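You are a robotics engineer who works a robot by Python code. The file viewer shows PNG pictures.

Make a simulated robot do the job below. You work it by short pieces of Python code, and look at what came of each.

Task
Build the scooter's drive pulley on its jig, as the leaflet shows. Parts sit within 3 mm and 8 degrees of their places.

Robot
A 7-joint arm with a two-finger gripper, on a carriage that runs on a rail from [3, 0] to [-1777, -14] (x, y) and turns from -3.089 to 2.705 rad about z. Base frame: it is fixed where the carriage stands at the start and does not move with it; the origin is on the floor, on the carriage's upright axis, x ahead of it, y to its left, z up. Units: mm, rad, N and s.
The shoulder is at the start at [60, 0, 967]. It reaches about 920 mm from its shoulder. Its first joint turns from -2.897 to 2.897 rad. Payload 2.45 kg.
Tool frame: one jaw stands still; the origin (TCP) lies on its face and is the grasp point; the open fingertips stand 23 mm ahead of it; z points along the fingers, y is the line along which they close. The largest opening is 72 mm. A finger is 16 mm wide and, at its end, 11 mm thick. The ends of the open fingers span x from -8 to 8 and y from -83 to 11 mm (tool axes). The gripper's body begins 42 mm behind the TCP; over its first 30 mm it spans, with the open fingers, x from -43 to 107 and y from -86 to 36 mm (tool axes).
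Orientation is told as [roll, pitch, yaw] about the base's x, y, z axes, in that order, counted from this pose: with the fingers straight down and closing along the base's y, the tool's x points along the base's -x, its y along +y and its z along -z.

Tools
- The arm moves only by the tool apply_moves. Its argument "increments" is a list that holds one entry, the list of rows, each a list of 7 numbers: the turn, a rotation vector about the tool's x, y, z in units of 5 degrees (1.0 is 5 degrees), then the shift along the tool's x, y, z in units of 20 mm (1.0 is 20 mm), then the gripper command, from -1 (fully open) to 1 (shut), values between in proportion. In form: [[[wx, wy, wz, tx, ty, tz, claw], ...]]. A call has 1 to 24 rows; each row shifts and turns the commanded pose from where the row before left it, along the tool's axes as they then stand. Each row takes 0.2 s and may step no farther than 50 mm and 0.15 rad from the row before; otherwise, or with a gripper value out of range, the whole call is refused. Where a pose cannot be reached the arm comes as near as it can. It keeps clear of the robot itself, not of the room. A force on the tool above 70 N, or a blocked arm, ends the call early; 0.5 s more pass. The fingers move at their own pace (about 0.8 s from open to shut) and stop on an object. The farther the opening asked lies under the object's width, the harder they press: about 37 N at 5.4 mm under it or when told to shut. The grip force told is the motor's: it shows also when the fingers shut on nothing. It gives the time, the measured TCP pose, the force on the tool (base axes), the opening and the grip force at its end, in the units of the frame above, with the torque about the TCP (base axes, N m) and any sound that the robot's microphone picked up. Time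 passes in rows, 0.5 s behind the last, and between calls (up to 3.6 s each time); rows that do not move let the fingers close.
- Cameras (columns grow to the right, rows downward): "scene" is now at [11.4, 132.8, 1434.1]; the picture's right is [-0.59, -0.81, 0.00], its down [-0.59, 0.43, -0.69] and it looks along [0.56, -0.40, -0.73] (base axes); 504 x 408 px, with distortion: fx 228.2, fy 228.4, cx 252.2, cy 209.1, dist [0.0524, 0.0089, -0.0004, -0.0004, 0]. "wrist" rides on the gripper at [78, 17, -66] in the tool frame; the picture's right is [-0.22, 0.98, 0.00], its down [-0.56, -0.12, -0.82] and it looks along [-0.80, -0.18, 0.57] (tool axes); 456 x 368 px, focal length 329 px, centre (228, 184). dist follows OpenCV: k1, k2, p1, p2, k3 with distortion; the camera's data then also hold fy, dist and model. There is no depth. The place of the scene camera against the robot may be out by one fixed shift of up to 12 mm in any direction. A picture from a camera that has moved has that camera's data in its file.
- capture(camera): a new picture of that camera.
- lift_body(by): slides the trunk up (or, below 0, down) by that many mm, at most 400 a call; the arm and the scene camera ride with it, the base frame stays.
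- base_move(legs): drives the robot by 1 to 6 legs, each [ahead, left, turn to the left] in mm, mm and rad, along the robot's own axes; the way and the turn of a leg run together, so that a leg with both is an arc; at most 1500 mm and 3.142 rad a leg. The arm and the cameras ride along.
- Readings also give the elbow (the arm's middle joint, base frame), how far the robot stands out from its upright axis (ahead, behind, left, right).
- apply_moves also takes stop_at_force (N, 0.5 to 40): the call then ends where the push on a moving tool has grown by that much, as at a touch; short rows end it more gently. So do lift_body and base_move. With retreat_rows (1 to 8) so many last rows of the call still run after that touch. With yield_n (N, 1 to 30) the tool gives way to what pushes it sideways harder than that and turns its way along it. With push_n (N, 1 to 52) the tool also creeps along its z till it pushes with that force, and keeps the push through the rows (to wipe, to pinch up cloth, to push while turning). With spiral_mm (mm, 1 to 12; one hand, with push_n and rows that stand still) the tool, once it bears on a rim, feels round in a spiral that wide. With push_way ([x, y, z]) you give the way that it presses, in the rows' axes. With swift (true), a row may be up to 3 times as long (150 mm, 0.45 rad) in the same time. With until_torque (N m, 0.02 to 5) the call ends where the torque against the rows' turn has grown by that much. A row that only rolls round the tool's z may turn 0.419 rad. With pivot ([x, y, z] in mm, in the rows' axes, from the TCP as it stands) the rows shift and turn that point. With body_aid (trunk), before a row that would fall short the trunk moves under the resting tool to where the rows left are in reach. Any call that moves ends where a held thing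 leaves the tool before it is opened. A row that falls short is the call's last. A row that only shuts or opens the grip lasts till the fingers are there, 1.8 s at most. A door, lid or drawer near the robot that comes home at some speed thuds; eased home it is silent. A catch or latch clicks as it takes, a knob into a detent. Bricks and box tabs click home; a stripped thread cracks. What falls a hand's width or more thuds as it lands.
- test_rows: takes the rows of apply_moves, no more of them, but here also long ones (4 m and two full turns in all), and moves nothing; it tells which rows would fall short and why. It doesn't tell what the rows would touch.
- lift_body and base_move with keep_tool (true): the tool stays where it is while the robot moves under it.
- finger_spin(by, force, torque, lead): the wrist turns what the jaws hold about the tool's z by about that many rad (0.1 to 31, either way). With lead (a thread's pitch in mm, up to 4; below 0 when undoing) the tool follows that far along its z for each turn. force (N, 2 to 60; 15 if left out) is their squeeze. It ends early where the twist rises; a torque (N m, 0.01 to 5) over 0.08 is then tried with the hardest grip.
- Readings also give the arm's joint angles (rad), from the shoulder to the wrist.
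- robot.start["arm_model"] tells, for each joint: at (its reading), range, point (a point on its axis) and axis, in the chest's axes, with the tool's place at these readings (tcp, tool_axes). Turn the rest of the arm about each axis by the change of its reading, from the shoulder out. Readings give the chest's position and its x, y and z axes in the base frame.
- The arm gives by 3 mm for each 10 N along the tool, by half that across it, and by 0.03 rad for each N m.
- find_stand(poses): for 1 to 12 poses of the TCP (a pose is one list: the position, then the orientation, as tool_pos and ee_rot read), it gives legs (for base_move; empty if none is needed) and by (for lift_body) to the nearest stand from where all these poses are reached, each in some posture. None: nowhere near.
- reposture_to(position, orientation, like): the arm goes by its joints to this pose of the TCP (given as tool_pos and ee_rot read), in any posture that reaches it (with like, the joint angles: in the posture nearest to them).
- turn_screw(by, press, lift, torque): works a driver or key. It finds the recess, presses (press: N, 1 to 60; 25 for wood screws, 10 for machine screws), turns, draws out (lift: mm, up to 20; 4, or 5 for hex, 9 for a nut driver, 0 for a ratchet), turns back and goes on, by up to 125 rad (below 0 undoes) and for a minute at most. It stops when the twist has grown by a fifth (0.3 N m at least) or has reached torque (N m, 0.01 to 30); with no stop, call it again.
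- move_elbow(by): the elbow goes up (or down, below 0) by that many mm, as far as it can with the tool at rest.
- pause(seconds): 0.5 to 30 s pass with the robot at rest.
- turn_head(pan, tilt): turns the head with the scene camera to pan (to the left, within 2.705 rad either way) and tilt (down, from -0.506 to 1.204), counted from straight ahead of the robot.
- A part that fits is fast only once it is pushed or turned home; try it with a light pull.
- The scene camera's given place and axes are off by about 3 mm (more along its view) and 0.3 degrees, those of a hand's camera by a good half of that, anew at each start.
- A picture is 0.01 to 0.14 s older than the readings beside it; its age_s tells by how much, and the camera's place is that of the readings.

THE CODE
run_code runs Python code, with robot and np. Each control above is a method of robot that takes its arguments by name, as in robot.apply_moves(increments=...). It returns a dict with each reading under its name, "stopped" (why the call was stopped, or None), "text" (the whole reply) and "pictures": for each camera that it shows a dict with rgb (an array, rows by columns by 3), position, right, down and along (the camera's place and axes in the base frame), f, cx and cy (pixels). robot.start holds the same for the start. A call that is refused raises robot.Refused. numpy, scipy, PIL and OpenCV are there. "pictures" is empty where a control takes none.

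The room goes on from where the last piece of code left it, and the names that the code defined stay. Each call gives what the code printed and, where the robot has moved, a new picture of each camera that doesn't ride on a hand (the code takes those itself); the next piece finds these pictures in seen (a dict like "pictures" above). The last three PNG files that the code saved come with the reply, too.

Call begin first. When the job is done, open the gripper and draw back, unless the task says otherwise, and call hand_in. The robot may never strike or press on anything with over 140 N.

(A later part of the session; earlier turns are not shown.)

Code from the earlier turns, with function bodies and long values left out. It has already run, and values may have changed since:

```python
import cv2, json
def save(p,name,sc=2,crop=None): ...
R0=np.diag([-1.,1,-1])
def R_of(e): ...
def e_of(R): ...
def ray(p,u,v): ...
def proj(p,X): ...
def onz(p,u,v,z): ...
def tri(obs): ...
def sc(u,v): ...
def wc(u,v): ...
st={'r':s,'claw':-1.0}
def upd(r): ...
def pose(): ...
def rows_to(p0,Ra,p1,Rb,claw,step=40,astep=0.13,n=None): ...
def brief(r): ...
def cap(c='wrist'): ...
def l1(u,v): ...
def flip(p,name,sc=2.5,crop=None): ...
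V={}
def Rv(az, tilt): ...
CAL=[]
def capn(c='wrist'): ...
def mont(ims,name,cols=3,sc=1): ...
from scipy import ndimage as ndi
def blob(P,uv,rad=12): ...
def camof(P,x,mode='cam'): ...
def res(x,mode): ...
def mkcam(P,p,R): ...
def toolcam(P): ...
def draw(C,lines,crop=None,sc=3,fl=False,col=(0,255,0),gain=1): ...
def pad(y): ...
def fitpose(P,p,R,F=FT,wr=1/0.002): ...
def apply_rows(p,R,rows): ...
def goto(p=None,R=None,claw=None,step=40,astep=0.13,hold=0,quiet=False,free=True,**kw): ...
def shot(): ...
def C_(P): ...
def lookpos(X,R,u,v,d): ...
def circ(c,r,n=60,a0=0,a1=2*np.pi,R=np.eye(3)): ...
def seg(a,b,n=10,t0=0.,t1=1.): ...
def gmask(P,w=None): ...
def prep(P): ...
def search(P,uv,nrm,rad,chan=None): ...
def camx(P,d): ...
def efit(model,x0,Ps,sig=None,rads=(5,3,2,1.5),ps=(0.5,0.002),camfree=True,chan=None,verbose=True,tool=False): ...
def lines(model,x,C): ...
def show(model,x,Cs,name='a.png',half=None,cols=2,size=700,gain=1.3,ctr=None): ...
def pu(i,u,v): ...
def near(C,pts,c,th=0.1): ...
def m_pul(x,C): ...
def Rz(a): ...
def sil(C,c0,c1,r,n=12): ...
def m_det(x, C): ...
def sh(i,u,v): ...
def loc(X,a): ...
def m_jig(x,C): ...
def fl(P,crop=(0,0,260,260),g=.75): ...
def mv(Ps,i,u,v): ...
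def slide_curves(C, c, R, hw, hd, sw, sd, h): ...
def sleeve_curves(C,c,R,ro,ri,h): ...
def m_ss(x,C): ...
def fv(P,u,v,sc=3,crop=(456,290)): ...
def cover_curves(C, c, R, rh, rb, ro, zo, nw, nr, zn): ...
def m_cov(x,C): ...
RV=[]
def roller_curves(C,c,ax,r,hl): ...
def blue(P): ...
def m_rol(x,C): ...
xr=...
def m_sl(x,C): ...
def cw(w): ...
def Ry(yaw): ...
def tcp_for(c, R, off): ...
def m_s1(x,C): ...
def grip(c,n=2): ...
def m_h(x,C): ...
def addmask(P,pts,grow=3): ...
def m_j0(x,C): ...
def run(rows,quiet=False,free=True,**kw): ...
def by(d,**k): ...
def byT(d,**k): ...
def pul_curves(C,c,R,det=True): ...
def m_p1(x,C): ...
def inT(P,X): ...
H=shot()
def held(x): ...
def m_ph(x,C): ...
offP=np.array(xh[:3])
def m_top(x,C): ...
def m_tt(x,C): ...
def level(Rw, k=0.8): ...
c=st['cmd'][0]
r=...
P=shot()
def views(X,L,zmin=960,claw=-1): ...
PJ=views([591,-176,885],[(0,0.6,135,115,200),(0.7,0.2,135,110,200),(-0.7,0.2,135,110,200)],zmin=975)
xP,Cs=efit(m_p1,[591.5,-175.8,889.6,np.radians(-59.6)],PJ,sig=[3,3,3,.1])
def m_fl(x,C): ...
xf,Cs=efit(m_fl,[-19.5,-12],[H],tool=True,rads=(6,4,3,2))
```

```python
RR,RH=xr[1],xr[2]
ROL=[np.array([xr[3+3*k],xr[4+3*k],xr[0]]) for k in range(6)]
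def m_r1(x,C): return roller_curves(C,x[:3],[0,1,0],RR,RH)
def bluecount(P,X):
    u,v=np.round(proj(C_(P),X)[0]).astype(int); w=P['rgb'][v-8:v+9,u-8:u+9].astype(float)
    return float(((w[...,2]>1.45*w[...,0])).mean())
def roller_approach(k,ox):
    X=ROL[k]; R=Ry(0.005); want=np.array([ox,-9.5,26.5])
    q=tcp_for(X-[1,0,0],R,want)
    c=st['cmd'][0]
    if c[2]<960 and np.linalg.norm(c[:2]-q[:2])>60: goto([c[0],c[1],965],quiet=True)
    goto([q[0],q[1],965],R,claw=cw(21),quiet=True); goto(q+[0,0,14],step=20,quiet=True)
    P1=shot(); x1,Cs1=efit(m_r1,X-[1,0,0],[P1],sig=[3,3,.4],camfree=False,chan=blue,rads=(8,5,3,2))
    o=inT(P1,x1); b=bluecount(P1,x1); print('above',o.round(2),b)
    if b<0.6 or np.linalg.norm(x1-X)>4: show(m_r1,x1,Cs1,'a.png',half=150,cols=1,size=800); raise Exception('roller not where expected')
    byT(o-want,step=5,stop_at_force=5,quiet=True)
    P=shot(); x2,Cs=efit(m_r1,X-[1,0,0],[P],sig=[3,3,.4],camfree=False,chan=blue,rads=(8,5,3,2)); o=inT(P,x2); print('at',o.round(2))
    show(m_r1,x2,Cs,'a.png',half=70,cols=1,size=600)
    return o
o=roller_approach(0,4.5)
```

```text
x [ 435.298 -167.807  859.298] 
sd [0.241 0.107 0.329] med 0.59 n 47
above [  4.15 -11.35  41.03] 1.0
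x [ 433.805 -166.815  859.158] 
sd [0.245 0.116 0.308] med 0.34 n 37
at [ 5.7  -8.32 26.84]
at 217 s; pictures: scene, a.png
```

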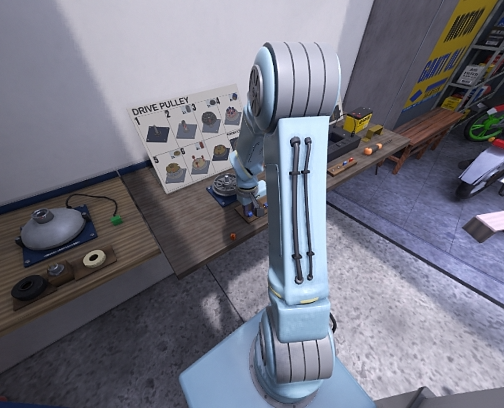

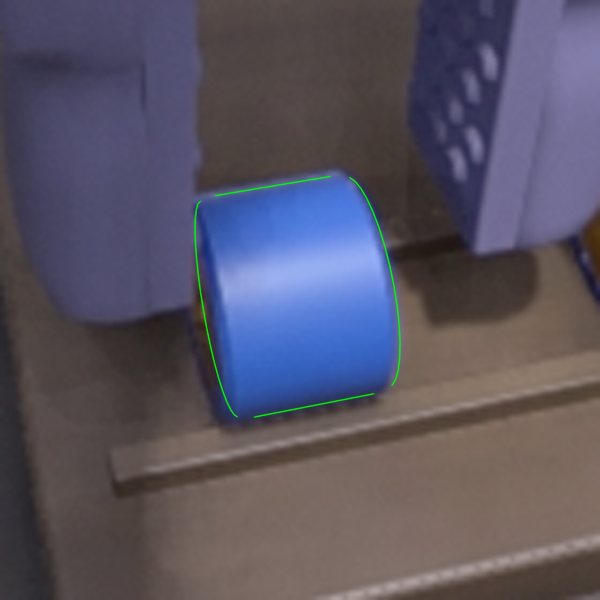

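```python
def sat(P):
    if 'sa' not in P:
        im=ndi.gaussian_filter(P['rgb'].astype(float),(.6,.6,0))+6
        P['sa']=(im.max(2)-im.min(2))/im.max(2)*200
    return P['sa']
def roller_curves(C,c,ax,r,hl,ch=0.35):
    c=np.array(c,float); ax=np.array(ax,float); L=sil(C,c-ax*(hl-1.5),c+ax*(hl-1.5),r,10)
    e1=np.cross(ax,[0.01,0.02,1.]); e1/=np.linalg.norm(e1); Rr=np.stack([e1,np.cross(ax,e1),ax],1)
    for s_ in(1,-1):
        cc=c+s_*ax*(hl-ch); p=circ(cc,r-ch,36,R=Rr)
        front=(C['position']-cc)@ax*s_>0; side=((p-cc)*(C['position']-p)).sum(1)>0
        L.append((p,~side if front else side))
    return L
xr2,Cs=efit(m_rol,xr,RV[:4]+[V['e'],CAL[8],CAL[3]],chan=sat,sig=[3,1,1]+[3,3,.03]*6,verbose=False); print(xr2[:3],xr2[3:].reshape(-1,3).round(2))
RR,RH=xr2[1:3]
P=shot(); x2,Cs=efit(m_r1,ROL[0]-[1,0,0],[P],sig=[3,3,.4],camfree=False,chan=sat,rads=(8,5,3,2)); o=inT(P,x2); print('at',o.round(2))
show(m_r1,x2,Cs,'a.png',half=70,cols=1,size=600)
```

```text
[859.09455204   8.7793922    6.68618118] [[ 4.3596e+02 -1.6666e+02  2.0000e-02]
 [ 4.3621e+02 -2.0268e+02 -0.0000e+00]
 [ 4.3644e+02 -2.3835e+02  0.0000e+00]
 [ 4.3667e+02 -2.7504e+02  1.0000e-02]
 [ 4.3693e+02 -3.1115e+02 -2.0000e-02]
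 [ 4.3853e+02 -3.4689e+02 -0.0000e+00]]
x [ 433.69  -166.578  859.506] 
sd [0.244 0.126 0.307] med 0.49 n 42
at [ 5.82 -8.08 26.49]
at 217 s; pictures: scene, a.png
```

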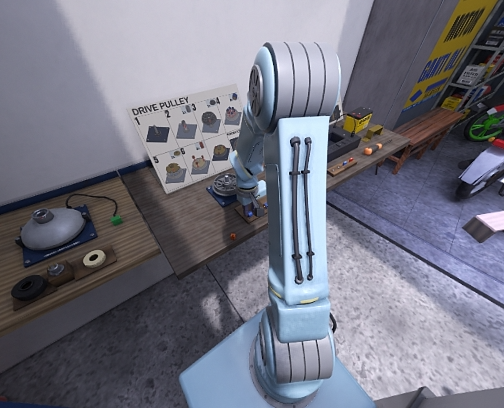

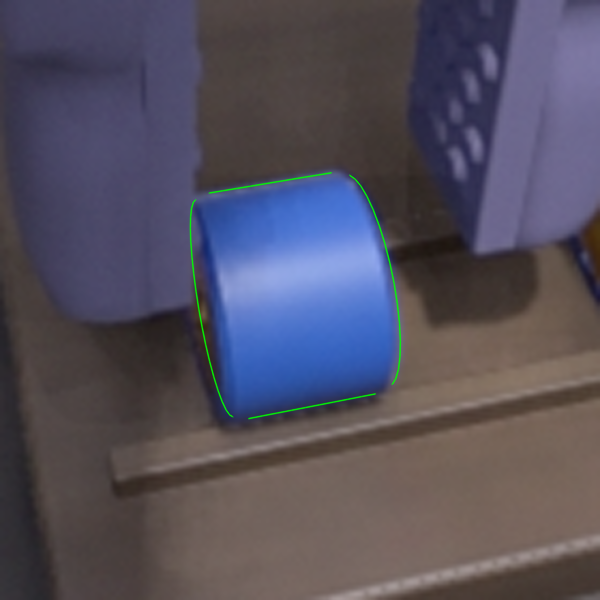

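```python
byT([1.3,-0.6,0.2],quiet=True,free=False)
grip(cw(16.5),1); grip(cw(9.5),3)
by([0,0,10],step=4,quiet=True); by([0,0,60],step=20)
H=shot()
RR,RH=9.0,6.9
def m_rh(x,C): return roller_curves(C,x[:3],[x[3],1,x[4]]/np.linalg.norm([x[3],1,x[4]]),RR,RH,0.45)
xh,Cs=efit(m_rh,[4.5,-6.8,26.3,0,0],[H],sig=[2,.4,1,.02,.02],tool=True,rads=(6,4,3,2))
show(m_rh,xh,Cs,'a.png',half=60,cols=1,size=700)
```

```text
pos [438.2, -159.2, 886.8] rot [0.008, 0.002, 0.003] F [0.7, 0.6, 0.1] M [-0.02, -0.02, 0.0] w 15.8 g 0.1 stop None
pos [438.2, -159.2, 886.7] rot [0.008, 0.002, 0.003] F [0.3, -0.1, -0.1] M [0.0, -0.01, 0.03] w 12.9 g 23.1 stop None
pos [438.4, -159.1, 957.8] rot [0.005, 0.002, 0.003] F [0.1, -0.6, -0.4] M [-0.02, 0.04, 0.02] w 12.9 g 23.1 stop None
x [ 3.317e+00 -6.562e+00  2.733e+01  1.300e-02 -2.700e-02] 
sd [0.334 0.134 0.436 0.014 0.014] med 0.36 n 33
at 222 s; pictures: scene, a.png
```

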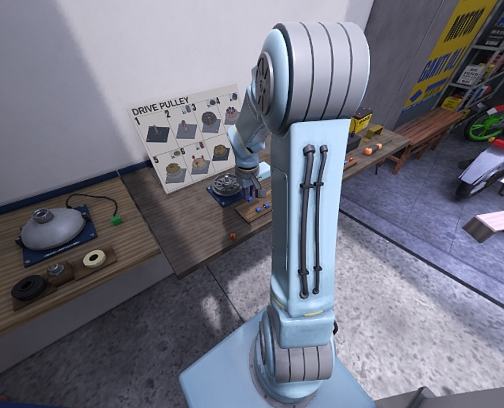

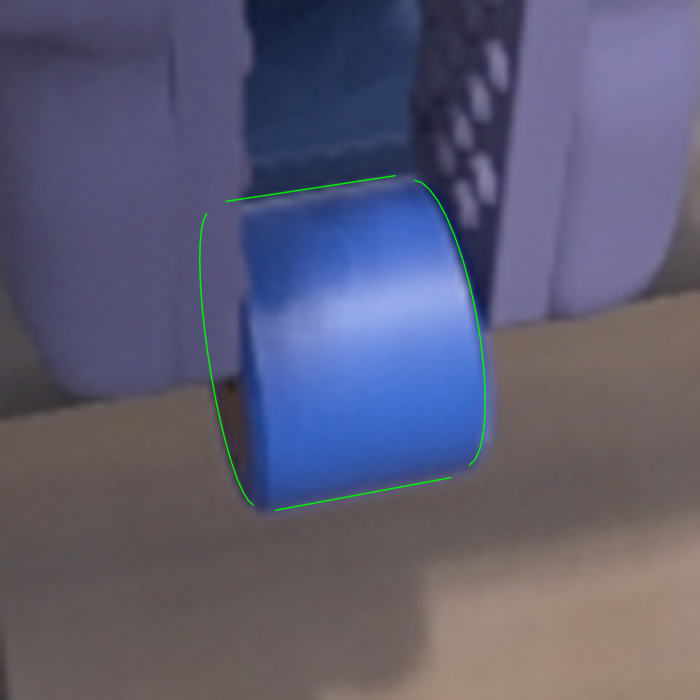

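```python
PC=np.array(xP[:3]); PA=xP[3]
placed=[]   # pocket angles that hold a roller
def maskW(P,pts,grow=2):
    prep(P); m=np.zeros((368,456),np.uint8)
    cv2.fillConvexPoly(m,cv2.convexHull(np.round(proj(C_(P),pts)).astype(np.int32)),1)
    P['mask']|=ndi.binary_dilation(m>0,iterations=grow)
def rpts(c,ax):
    ax=np.array(ax,float); e1=np.cross(ax,[0,0,1.]); Rr=np.stack([e1,np.cross(ax,e1),ax],1)
    return np.r_[circ(c+ax*7,9,R=Rr),circ(c-ax*7,9,R=Rr)]
def fit_pul(P,heldpts=None,verbose=False):
    if heldpts is not None: addmask(P,heldpts,3)
    maskW(P,np.r_[circ(PC+[0,0,29],7),circ(PC+[0,0,4],7)]); maskW(P,np.r_[circ(PC+[0,0,5],12),circ(PC,12.5)])
    for th in placed: maskW(P,rpts(PC+Rz(th)@[26.3,0,-8.8],Rz(th)@[0,1,0]))
    x,Cs=efit(m_p1,[*PC,PA],[P],sig=[2,2,1.5,.05],camfree=False,verbose=verbose,rads=(6,4,2.5,1.5))
    return x,Cs
def roller_align(deg,yawdeg,off,r=27.5):
    global PA
    th=PA+np.radians(deg+60); R=Ry(PA+np.radians(yawdeg+60)); off=np.array(off,float)
    def tgt(x,dz): 
        X=x[:3]+Rz(x[3]+np.radians(deg+60))@[r,0,0]; X[2]+=1.2+23-off[2]+dz; return X
    q=tcp_for(tgt(np.r_[PC-[1,0,0],PA],0),R,off)
    goto([q[0],q[1],968],R,step=30,astep=0.1,quiet=True); goto(q+[0,0,12],step=15,quiet=True); level(R,.5)
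    hp=rpts(off,[0,1,0])
    for dz in(12,0,0):
        P=shot(); x,Cs=fit_pul(P,hp); p,Rm=P['est']
        e=tgt(x,0)-(p+Rm@off); print('err (tool)',(Rm.T@e).round(2),'pulley',(x[:3]-PC).round(1),round(np.degrees(x[3]),2))
        if dz==0 and abs((Rm.T@e)[1])<0.5 and abs((Rm.T@e)[0])<0.8 and abs(e[2])<0.8: break
        if dz>0: by([e[0],e[1],e[2]+7],free=False,quiet=True,R=R); r_=by([0,0,-7],step=2,stop_at_force=3,free=False)
        else: r_=by(e*0.9,step=2,stop_at_force=3,free=False)
        if r_['stopped']: break
    show(m_p1,x,Cs,'a.png',half=130,cols=1,size=800,gain=1.5)
    return th
th=roller_align(210,30,[3.8,-6.7,27])
```

```text
err (tool) [ 0.69 -0.45 12.28] pulley [-1.2  0.2  0. ] -59.7
pos [567.4, -181.1, 914.2] rot [0.002, 0.0, 0.535] F [0.4, -0.4, -0.1] M [0.04, -0.03, -0.02] w 12.9 g 23.3 stop None
err (tool) [-0.34 -0.01  0.48] pulley [-0.8  0.1 -0.7] -60.03
at 227 s; pictures: scene, a.png
```

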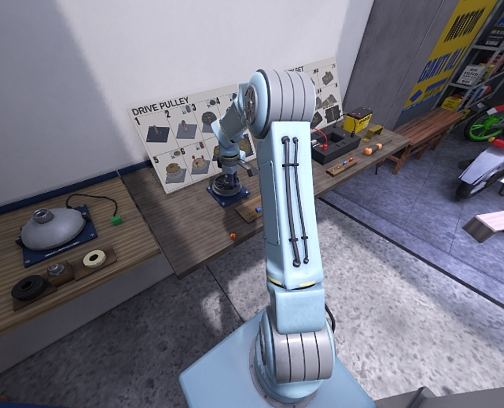

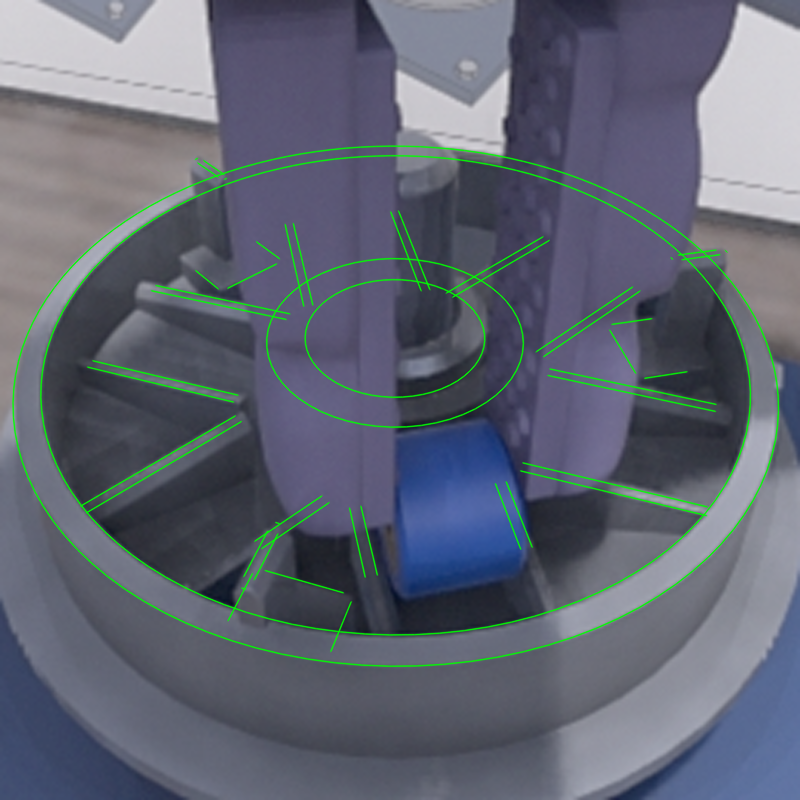

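```python
def release_roller(th):
    grip(cw(18),3); P1=shot()
    by([0,0,25],step=8,quiet=True); P2=shot(); placed.append(th)
    c=PC+Rz(th)@[26.3,0,-8.8]
    show(lambda x,C:roller_curves(C,c-[1,0,0],Rz(th)@[0,1,0],9,6.9),[0],[C_(P1),C_(P2)],'a.png',half=85,cols=2,size=650,gain=1.5)
release_roller(th)
```

```text
pos [567.3, -181.1, 914.3] rot [0.002, 0.0, 0.535] F [-0.2, 0.0, -0.3] M [0.02, 0.0, 0.03] w 17.9 g 0.0 stop None
at 231 s; pictures: scene, a.png
```

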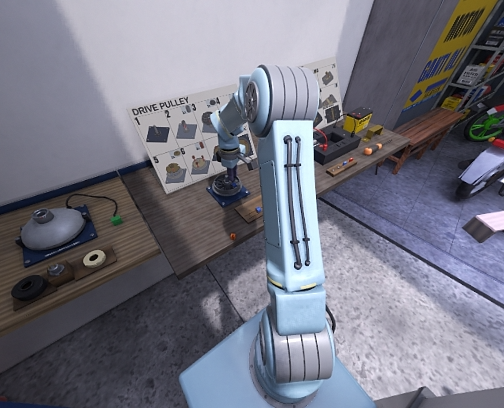

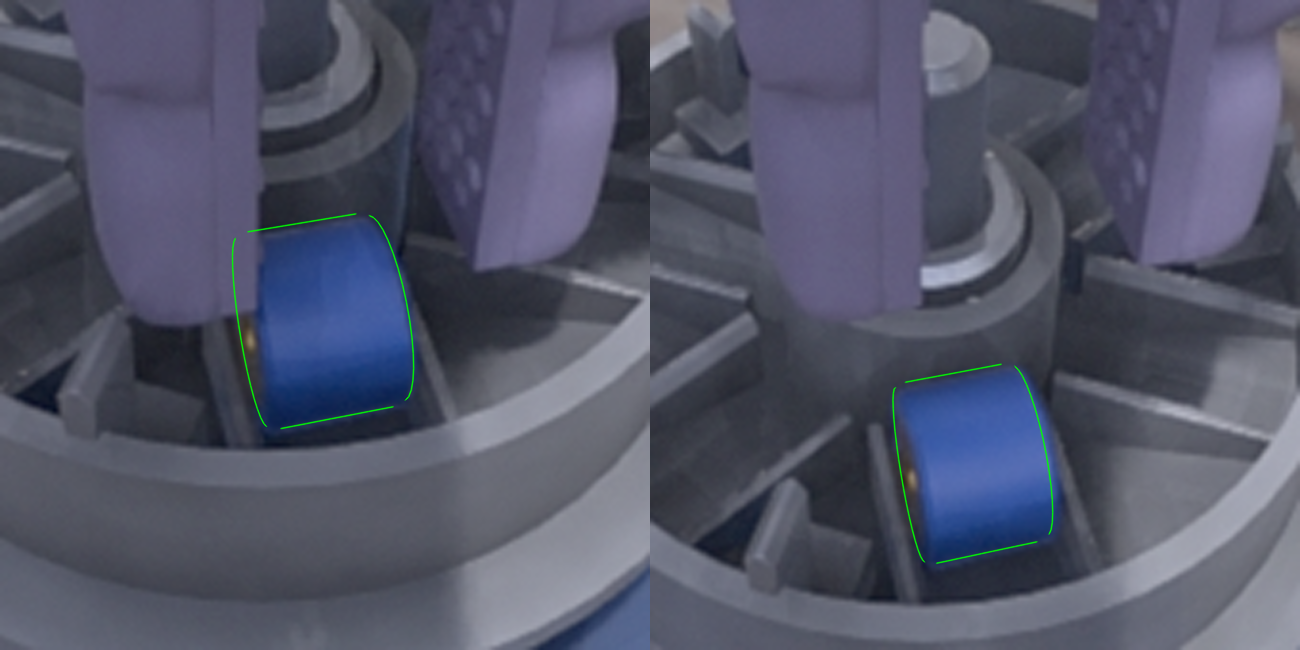

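```python
def roller_pick(k,ox):
    X=ROL[k]-[1.5,0,0]; R=Ry(0.005); want=np.array([ox,-9.8,26.3])
    q=tcp_for(X,R,want); c=st['cmd'][0]
    if c[2]<960: goto([c[0],c[1],965],quiet=True)
    goto([q[0],q[1],965],R,claw=cw(21),quiet=True); goto(q+[0,0,14],step=20,quiet=True)
    P1=shot(); x1,Cs1=efit(m_r1,X,[P1],sig=[3,3,.3],camfree=False,chan=sat,rads=(8,5,3,2),verbose=False)
    o=inT(P1,x1); b=bluecount(P1,x1); print('above',o.round(2),b)
    if b<0.6 or np.linalg.norm(x1-X)>4: show(m_r1,x1,Cs1,'a.png',half=150,cols=1,size=800); raise Exception('roller not where expected')
    r=byT(o-want,step=5,stop_at_force=5,quiet=True)
    if r['stopped']: raise Exception('touch')
    P=shot(); x2,Cs=efit(m_r1,X,[P],sig=[3,3,.3],camfree=False,chan=sat,rads=(8,5,3,2),verbose=False); o=inT(P,x2); b=bluecount(P,x2); print('at',o.round(2),b)
    if b<0.6 or np.linalg.norm(x2-X)>4: show(m_r1,x2,Cs,'a.png',half=150,cols=1,size=800); raise Exception('roller not where expected')
    byT(o-[ox,-7.5,26.3],quiet=True,free=False)
    grip(cw(16.5),1); grip(cw(9.5),3)
    by([0,0,10],step=4,quiet=True); by([0,0,60],step=20,quiet=True)
    H=shot()
    xh,Cs2=efit(m_rh,[ox,-6.7,26.5,0,0],[H],sig=[2,.3,.5,.015,.015],tool=True,rads=(6,4,3,2),verbose=False); print('held',xh.round(2),H['w'])
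    show(m_rh,xh,Cs2,'h.png',half=60,cols=1,size=400)
    if not 11.5<H['w']<14.5: raise Exception('width')
    return np.array([xh[0],-6.7,xh[2]])
off=roller_pick(1,4.5)
th=roller_align(150,-30,off)
```

```text
above [ 5.21 -9.19 39.78] 1.0
at [ 4.74 -9.86 27.17] 1.0
pos [439.4, -194.2, 885.1] rot [0.002, -0.001, 0.009] F [0.5, -0.1, -0.1] M [0.01, 0.0, -0.02] w 16.9 g 0.2 stop None
pos [439.4, -194.2, 885.1] rot [0.002, -0.001, 0.009] F [-0.6, 0.0, -0.2] M [0.04, 0.03, 0.01] w 12.9 g 22.6 stop None
held [ 4.21 -7.17 26.7  -0.   -0.  ] 12.9
err (tool) [ 0.4   0.56 12.09] pulley [-1.   0.9 -0.2] -59.75
pos [572.9, -157.7, 914.2] rot [-0.002, -0.002, -0.51] F [0.6, 0.7, 0.8] M [0.02, -0.03, 0.0] w 12.9 g 22.8 stop None
err (tool) [-0.54  0.3   0.49] pulley [-0.8  1.  -0.8] -58.49
at 246 s; pictures: scene, h.png, a.png
```

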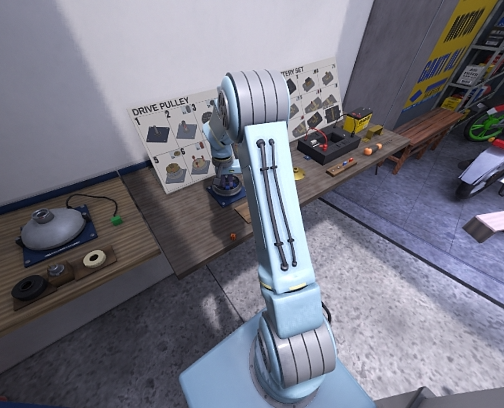

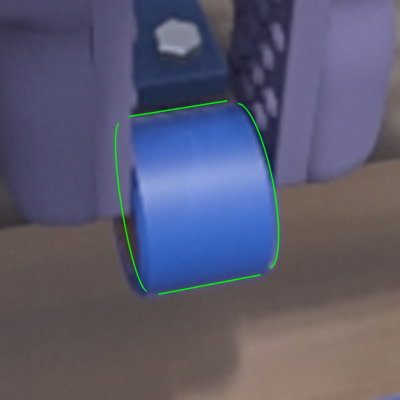

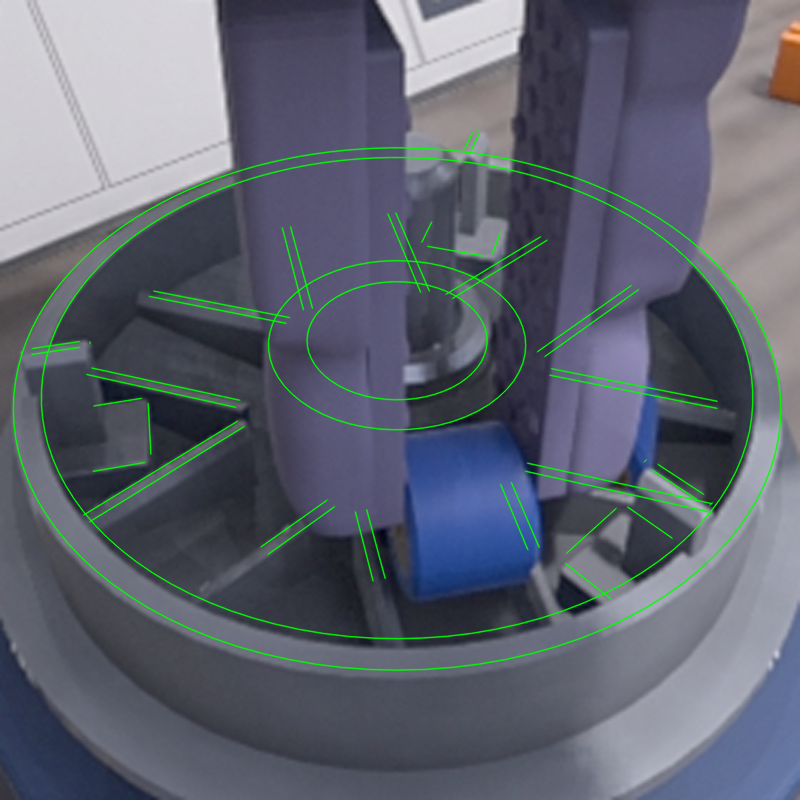

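```python
release_roller(th)
import shutil; shutil.copy('a.png','r.png')
off=roller_pick(2,4.5)
th=roller_align(90,-90,off)
```

```text
pos [572.8, -157.8, 913.8] rot [-0.002, 0.0, -0.51] F [-0.4, 0.1, 0.2] M [0.02, -0.01, 0.03] w 18.2 g 0.0 stop None
above [ 4.04 -9.65 39.78] 1.0
at [  4.6  -10.65  26.6 ] 1.0
pos [440.7, -231.6, 885.4] rot [0.002, 0.0, 0.005] F [0.1, -0.4, 0.1] M [0.01, -0.03, -0.01] w 16.1 g 0.2 stop None
pos [440.7, -231.6, 885.3] rot [0.002, 0.001, 0.007] F [0.1, -0.1, 1.1] M [0.02, -0.01, 0.0] w 12.5 g 24.9 stop None
held [ 4.770e+00 -6.670e+00  2.659e+01  1.000e-02 -2.000e-02] 12.5
err (tool) [ 2.01  1.18 11.86] pulley [-0.2  2.   0.1] -59.38
pos [599.1, -150.5, 914.9] rot [-0.002, -0.001, -1.561] F [-0.5, -0.2, 0.4] M [0.01, 0.01, 0.01] w 12.5 g 24.5 stop None
err (tool) [-0.63 -0.2   0.15] pulley [0.  1.5 0.2] -59.5
at 266 s; pictures: scene, r.png, h.png, a.png
```

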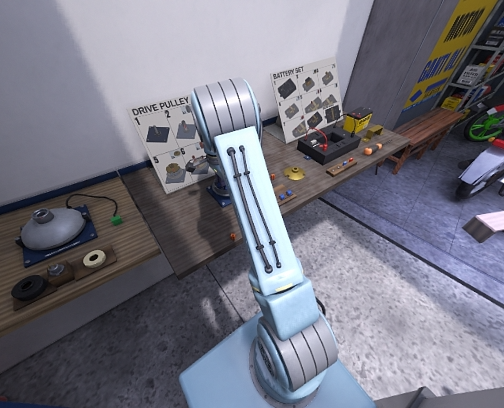

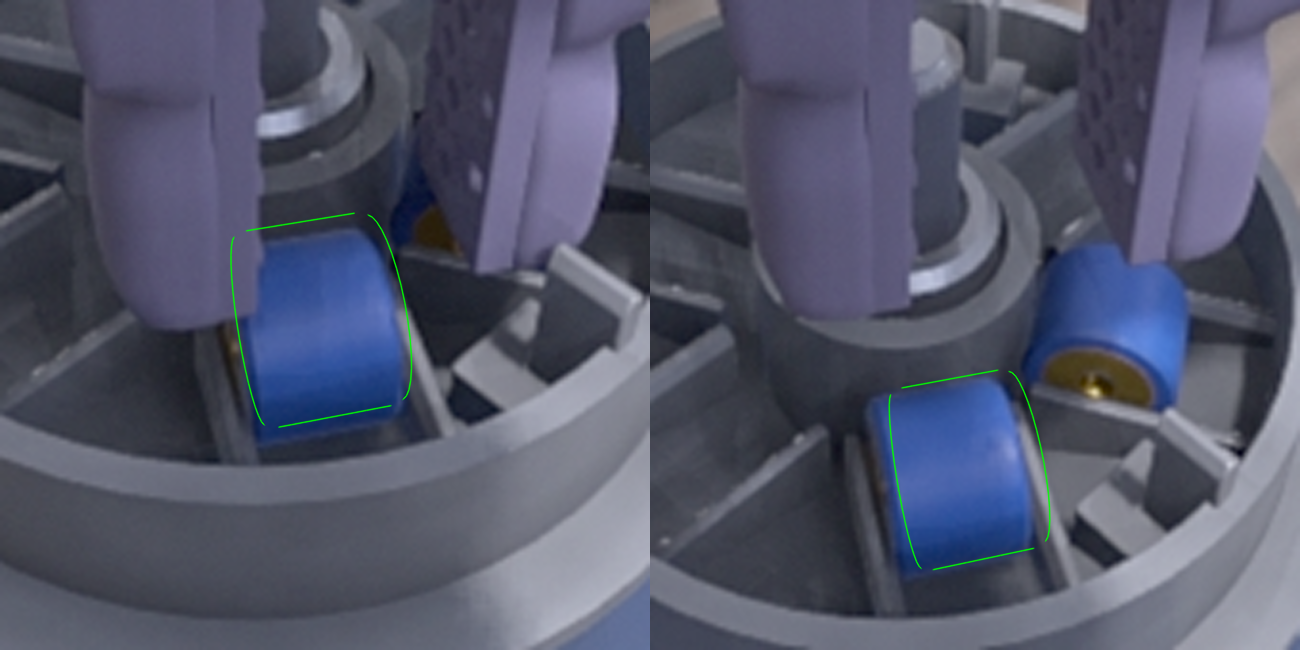

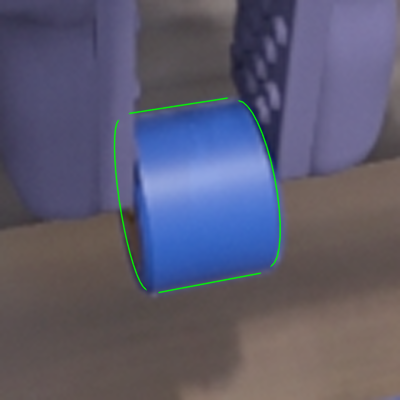

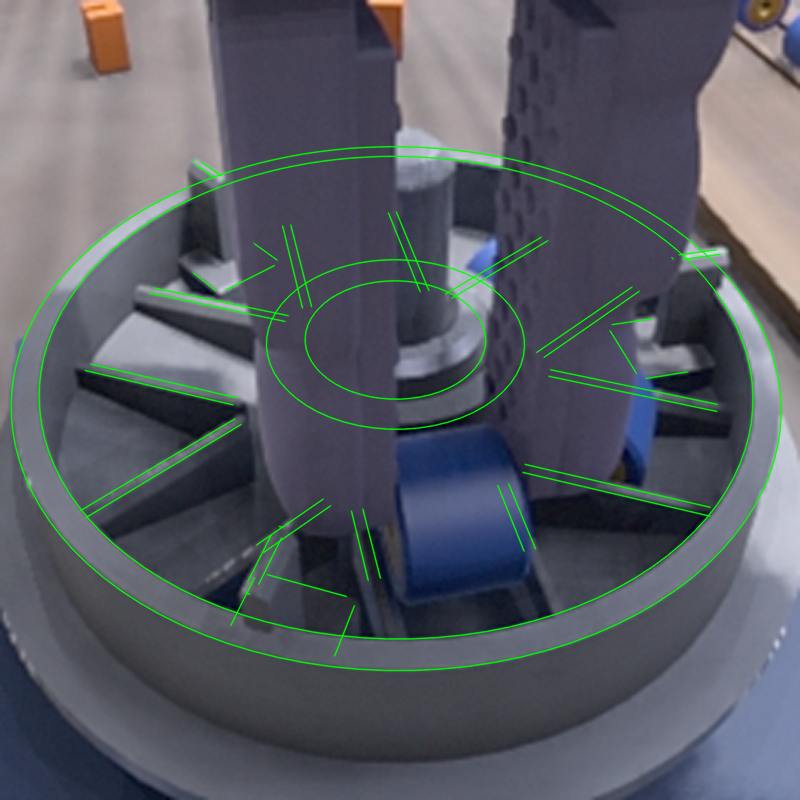

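```python
release_roller(th); shutil.copy('a.png','r.png')
off=roller_pick(3,4.5)
th=roller_align(270,90,off)
```

```text
pos [599.0, -150.5, 915.0] rot [-0.002, -0.001, -1.561] F [0.2, 0.1, -1.0] M [-0.03, 0.0, -0.01] w 18.0 g 0.0 stop None
above [ 4.3  -9.96 40.82] 1.0
at [  4.16 -10.26  26.14] 1.0
pos [439.8, -268.5, 886.0] rot [-0.003, -0.001, 0.004] F [0.5, -0.2, 0.3] M [0.01, -0.03, 0.0] w 16.6 g 0.0 stop None
pos [440.4, -267.3, 885.8] rot [-0.003, -0.001, 0.004] F [-0.1, -0.5, -0.2] M [0.01, -0.01, 0.0] w 12.7 g 22.0 stop None
held [ 4.49 -6.96 27.04 -0.    0.  ] 12.7
err (tool) [-0.4  -0.68 11.66] pulley [-0.2 -0.1  0.1] -59.04
pos [585.2, -197.9, 914.9] rot [0.001, 0.003, 1.579] F [0.4, -0.5, -0.2] M [0.0, 0.02, 0.0] w 12.7 g 23.0 stop None
err (tool) [ 0.89 -0.06  0.05] pulley [-0.1 -0.5  0.4] -59.98
pos [585.6, -198.5, 914.9] rot [0.002, 0.003, 1.579] F [0.4, 0.4, -0.4] M [0.02, 0.02, 0.02] w 12.7 g 22.1 stop None
err (tool) [ 0.29  0.76 -0.01] pulley [-0.7 -0.4  0.3] -60.02
pos [585.1, -199.2, 915.5] rot [0.002, 0.003, 1.579] F [0.3, -0.6, -0.6] M [-0.02, 0.03, 0.0] w 12.7 g 21.8 stop None
at 291 s; pictures: scene, r.png, h.png, a.png
```

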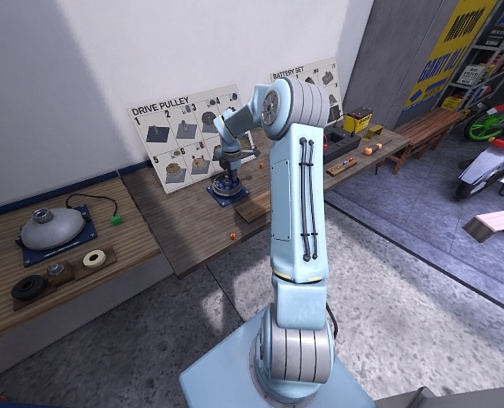

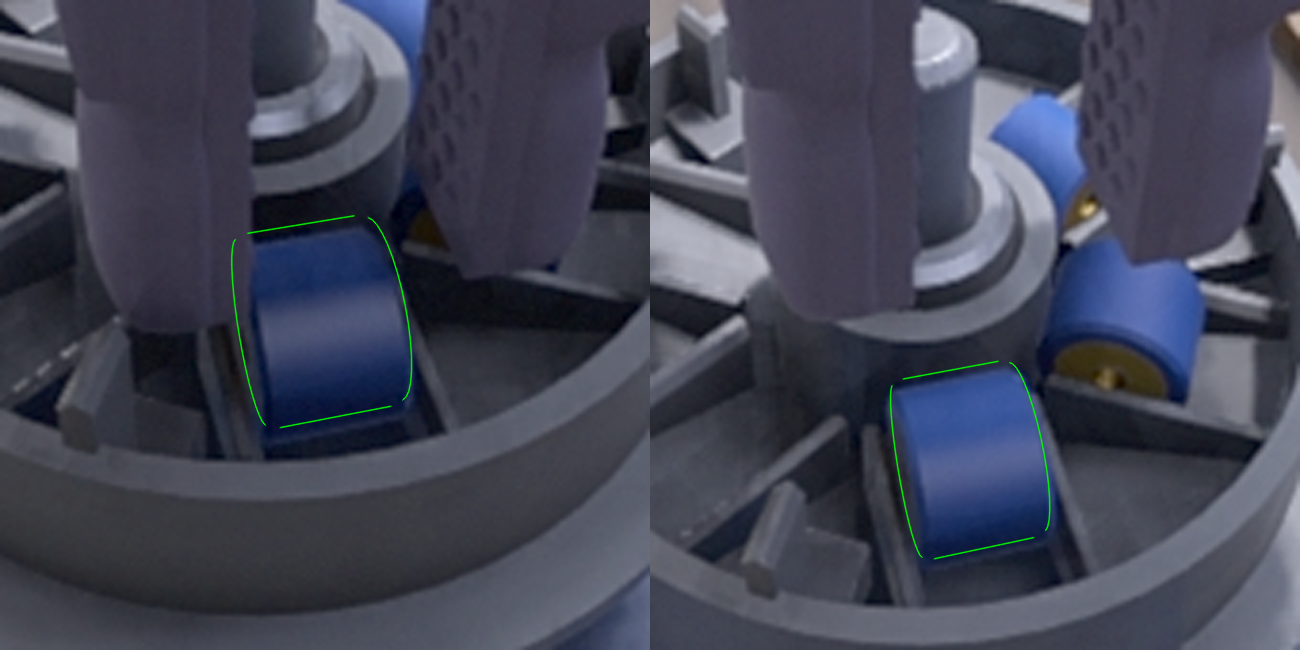

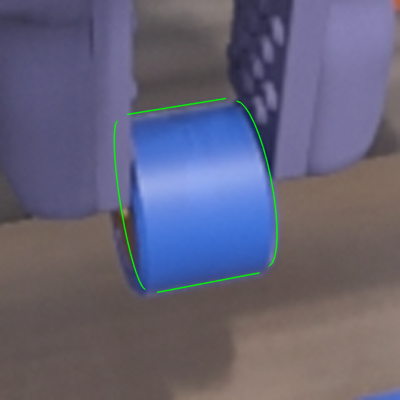

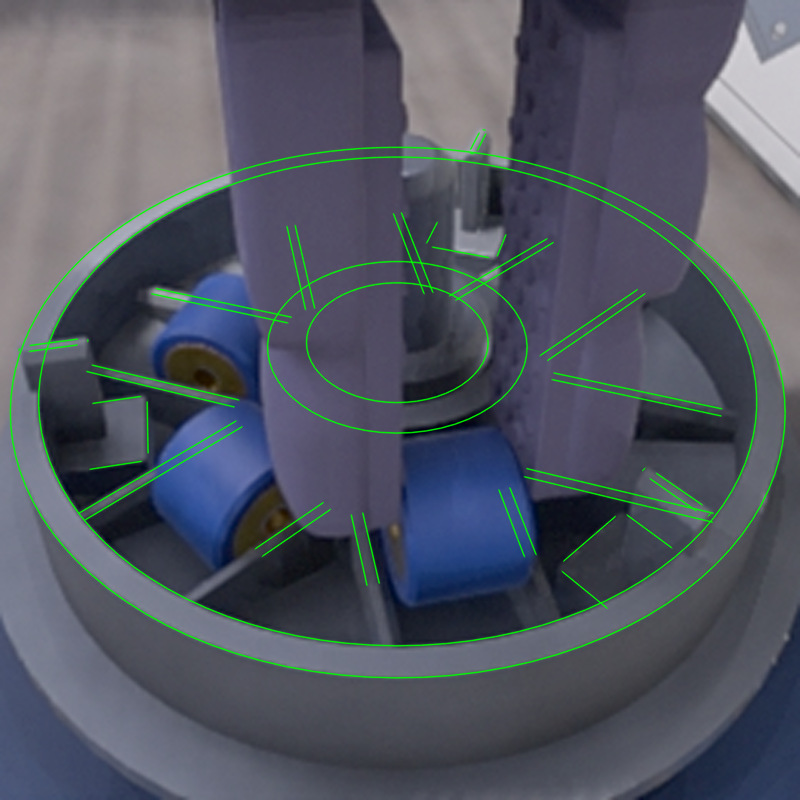

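```python
def roller_err(deg,off,r=27.5):
    P=shot(); x,Cs=fit_pul(P,rpts(off,[0,1,0])); p,Rm=P['est']
    X=x[:3]+Rz(x[3]+np.radians(deg+60))@[r,0,0]; X[2]+=1.2+23-off[2]
    e=Rm.T@(X-(p+Rm@off)); print('err',e.round(2),np.degrees(x[3]).round(2)); return e
e=roller_err(270,off)
if abs(e[1])<0.8 and e[0]>-0.9: release_roller(th)
```

```text
err [-0.48  0.18 -0.03] -60.05
pos [585.1, -199.1, 915.6] rot [0.002, 0.003, 1.579] F [0.2, -0.6, 0.3] M [-0.01, -0.03, -0.03] w 18.0 g 0.0 stop None
at 294 s; pictures: scene, a.png
```

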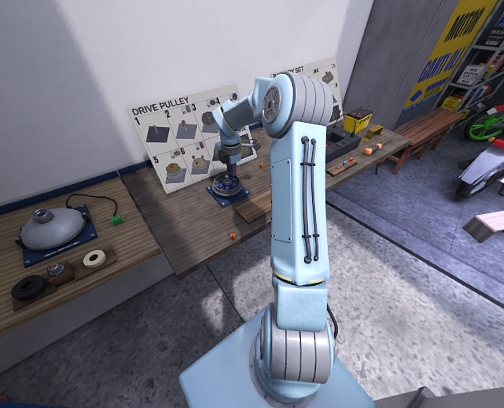

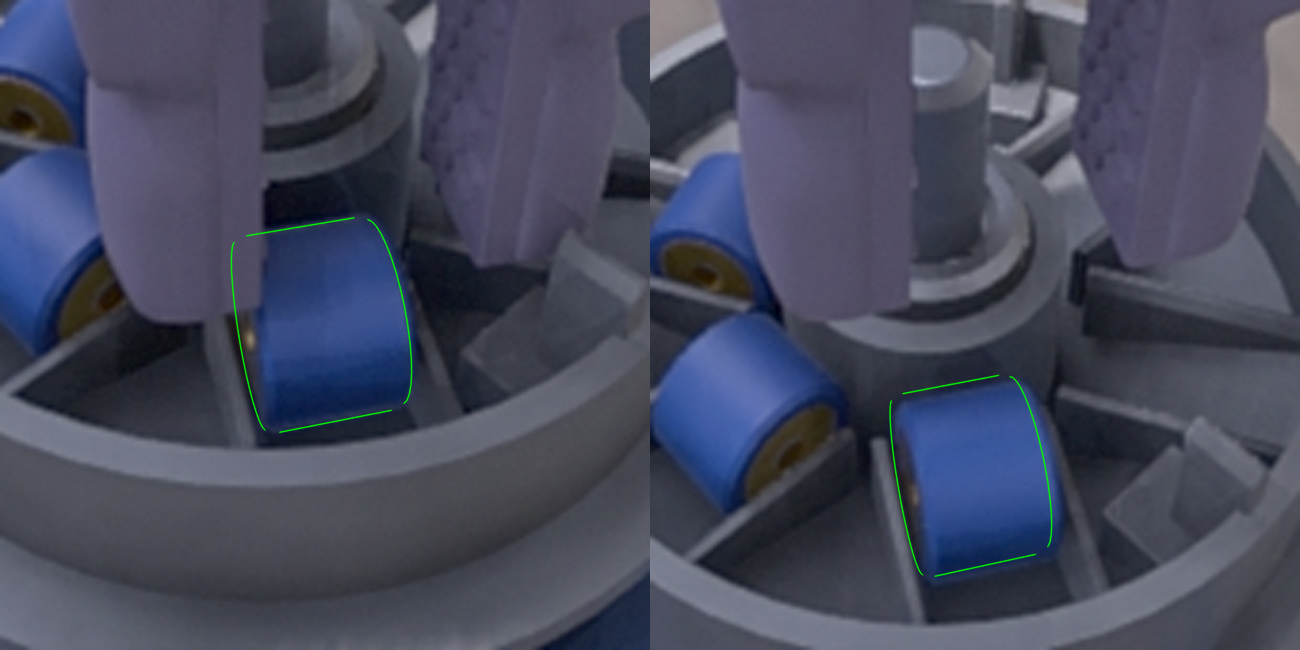

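```python
off=roller_pick(4,-4.0)
th=roller_align(30,30,off,r=27.2)
e=roller_err(30,off,27.2)
```

```text
above [-4.69 -9.12 40.63] 1.0
at [-4.36 -9.85 27.1 ] 1.0
pos [431.3, -302.9, 884.7] rot [-0.001, 0.007, 0.005] F [0.6, -0.7, 0.1] M [-0.01, 0.0, 0.01] w 15.9 g 0.0 stop None
pos [433.1, -303.7, 885.6] rot [-0.001, 0.007, 0.005] F [0.4, -0.8, -0.5] M [0.0, 0.03, -0.01] w 12.7 g 24.5 stop None
held [-4.26 -6.86 26.67  0.   -0.  ] 12.7
err (tool) [-0.25  1.61 12.61] pulley [-1.5  0.4 -0.6] -59.86
pos [608.7, -158.4, 913.6] rot [0.003, 0.002, 0.532] F [-1.0, -0.2, -0.3] M [-0.04, 0.01, -0.01] w 12.7 g 24.9 stop None
err (tool) [0.03 0.02 0.26] pulley [-0.9  0.6 -1. ] -59.87
err [0.08 0.03 0.28] -59.88
at 312 s; pictures: scene, h.png, a.png
```

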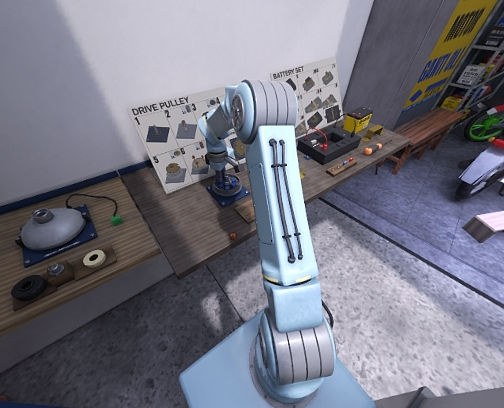

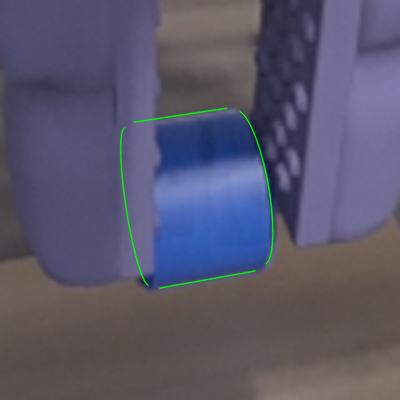

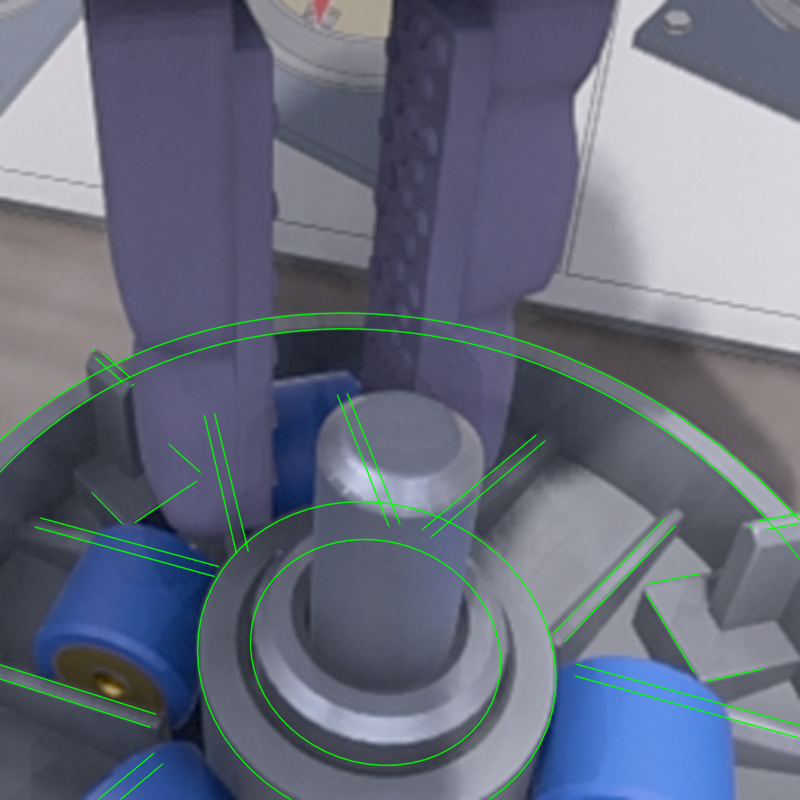

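```python
release_roller(th); shutil.copy('a.png','r.png')
off=roller_pick(5,-4.0)
th=roller_align(330,-30,off,r=27.0)
e=roller_err(330,off,27.0)
```

```text
pos [608.2, -158.1, 913.6] rot [-0.004, -0.002, 0.533] F [-0.2, 0.3, -0.4] M [0.02, -0.01, 0.02] w 17.9 g 0.0 stop None
above [-3.36 -9.75 39.63] 1.0
at [-4.03 -9.81 27.22] 1.0
pos [432.7, -339.6, 884.7] rot [0.002, -0.001, 0.004] F [0.7, -0.8, 0.3] M [-0.01, 0.02, 0.0] w 17.0 g 0.9 stop None
pos [433.1, -338.7, 884.8] rot [0.002, -0.001, 0.004] F [0.0, -0.4, 0.4] M [0.0, 0.0, -0.04] w 12.8 g 25.2 stop None
held [-5.360e+00 -6.960e+00  2.647e+01 -0.000e+00 -1.000e-02] 12.8
err (tool) [ 0.02  1.74 12.07] pulley [-0.9  0.6 -0.3] -59.28
pos [614.1, -179.2, 913.4] rot [0.0, 0.002, -0.521] F [-0.5, -1.0, 0.6] M [0.03, -0.01, -0.01] w 12.8 g 24.8 stop None
err (tool) [ 0.77 -0.45 -0.74] pulley [-1.2  1.2  0.1] -59.32
err [ 0.76 -0.45 -0.74] -59.29
at 332 s; pictures: scene, r.png, h.png, a.png
```

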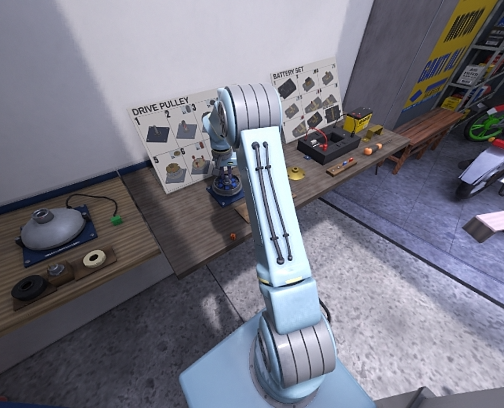

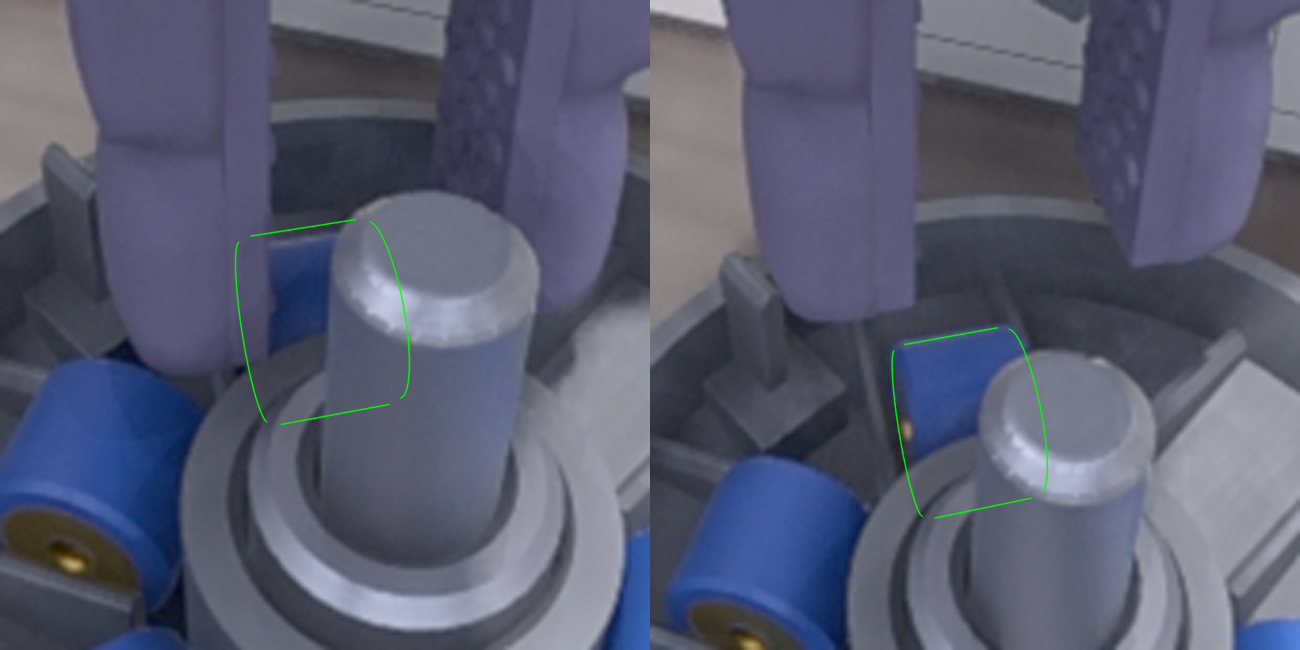

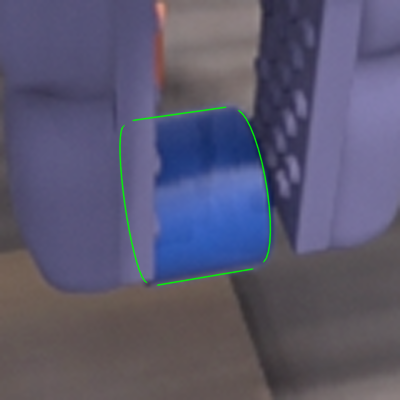

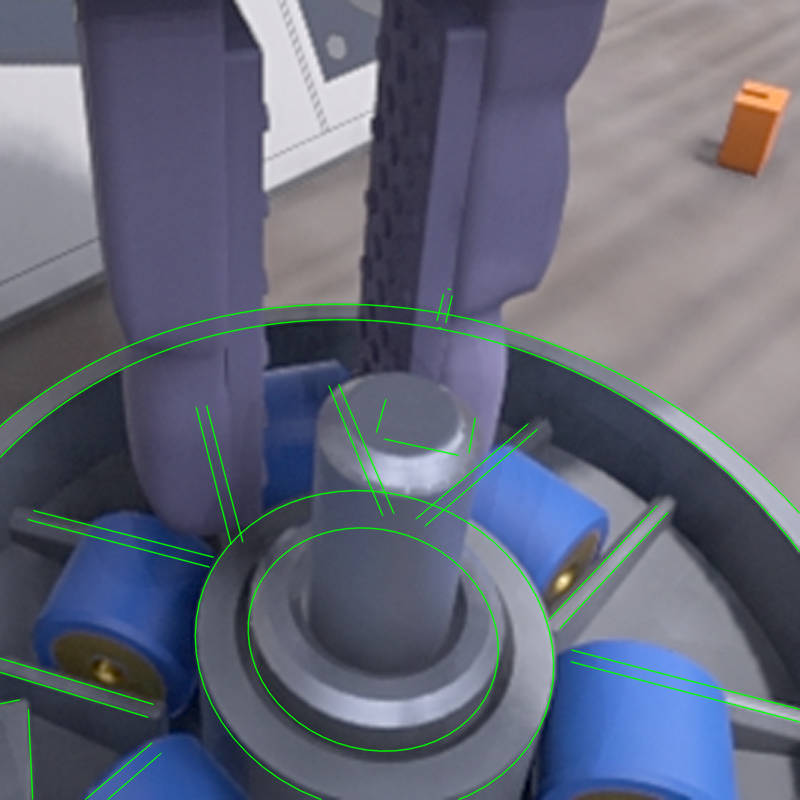

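```python
byT([0.5,-0.4,-1.0],free=False); e=roller_err(330,off,27.0)
if abs(e[1])<0.8 and e[2]>-0.5:
    release_roller(th); shutil.copy('a.png','r.png')
    by([0,0,35],quiet=True)
    PJ=views([591,-176,885],[(0,0.7,135,115,190),(0.9,0.35,135,110,190),(-0.9,0.35,135,110,190)],zmin=975)
    fits=[fit_pul(P) for P in PJ]
    print([(f[0][:3].round(1),np.degrees(f[0][3]).round(2)) for f in fits])
    ims=[]
    for P,(x,Cs) in zip(PJ,fits):
        L=[]
        for k in range(6):
            t=x[3]+np.radians(30+60*k); L+=lines(lambda _,C:roller_curves(C,x[:3]+Rz(t)@[26.3,0,-8.8],Rz(t)@[0,1,0],9,6.9),[0],Cs[0])
        ims.append(draw(Cs[0],L,(25,5,245,225),3.2,True,gain=1.3))
    mont(ims,'a.png',2)
```

```text
pos [613.6, -179.7, 914.1] rot [0.002, 0.002, -0.521] F [-0.3, 0.1, -0.2] M [0.03, 0.0, -0.02] w 12.8 g 25.0 stop None
err [ 0.38 -0.3   0.42] -58.7
pos [613.6, -179.9, 914.1] rot [0.002, 0.002, -0.521] F [-1.1, -0.7, -0.1] M [0.02, -0.01, 0.01] w 17.9 g 0.0 stop None
[(array([ 592.3, -174.9,  890.8]), np.float64(-59.5)), (array([ 592.2, -175.4,  890.6]), np.float64(-59.3)), (array([ 590.9, -174.6,  890.6]), np.float64(-59.36))]
at 346 s; pictures: scene, r.png, a.png
```

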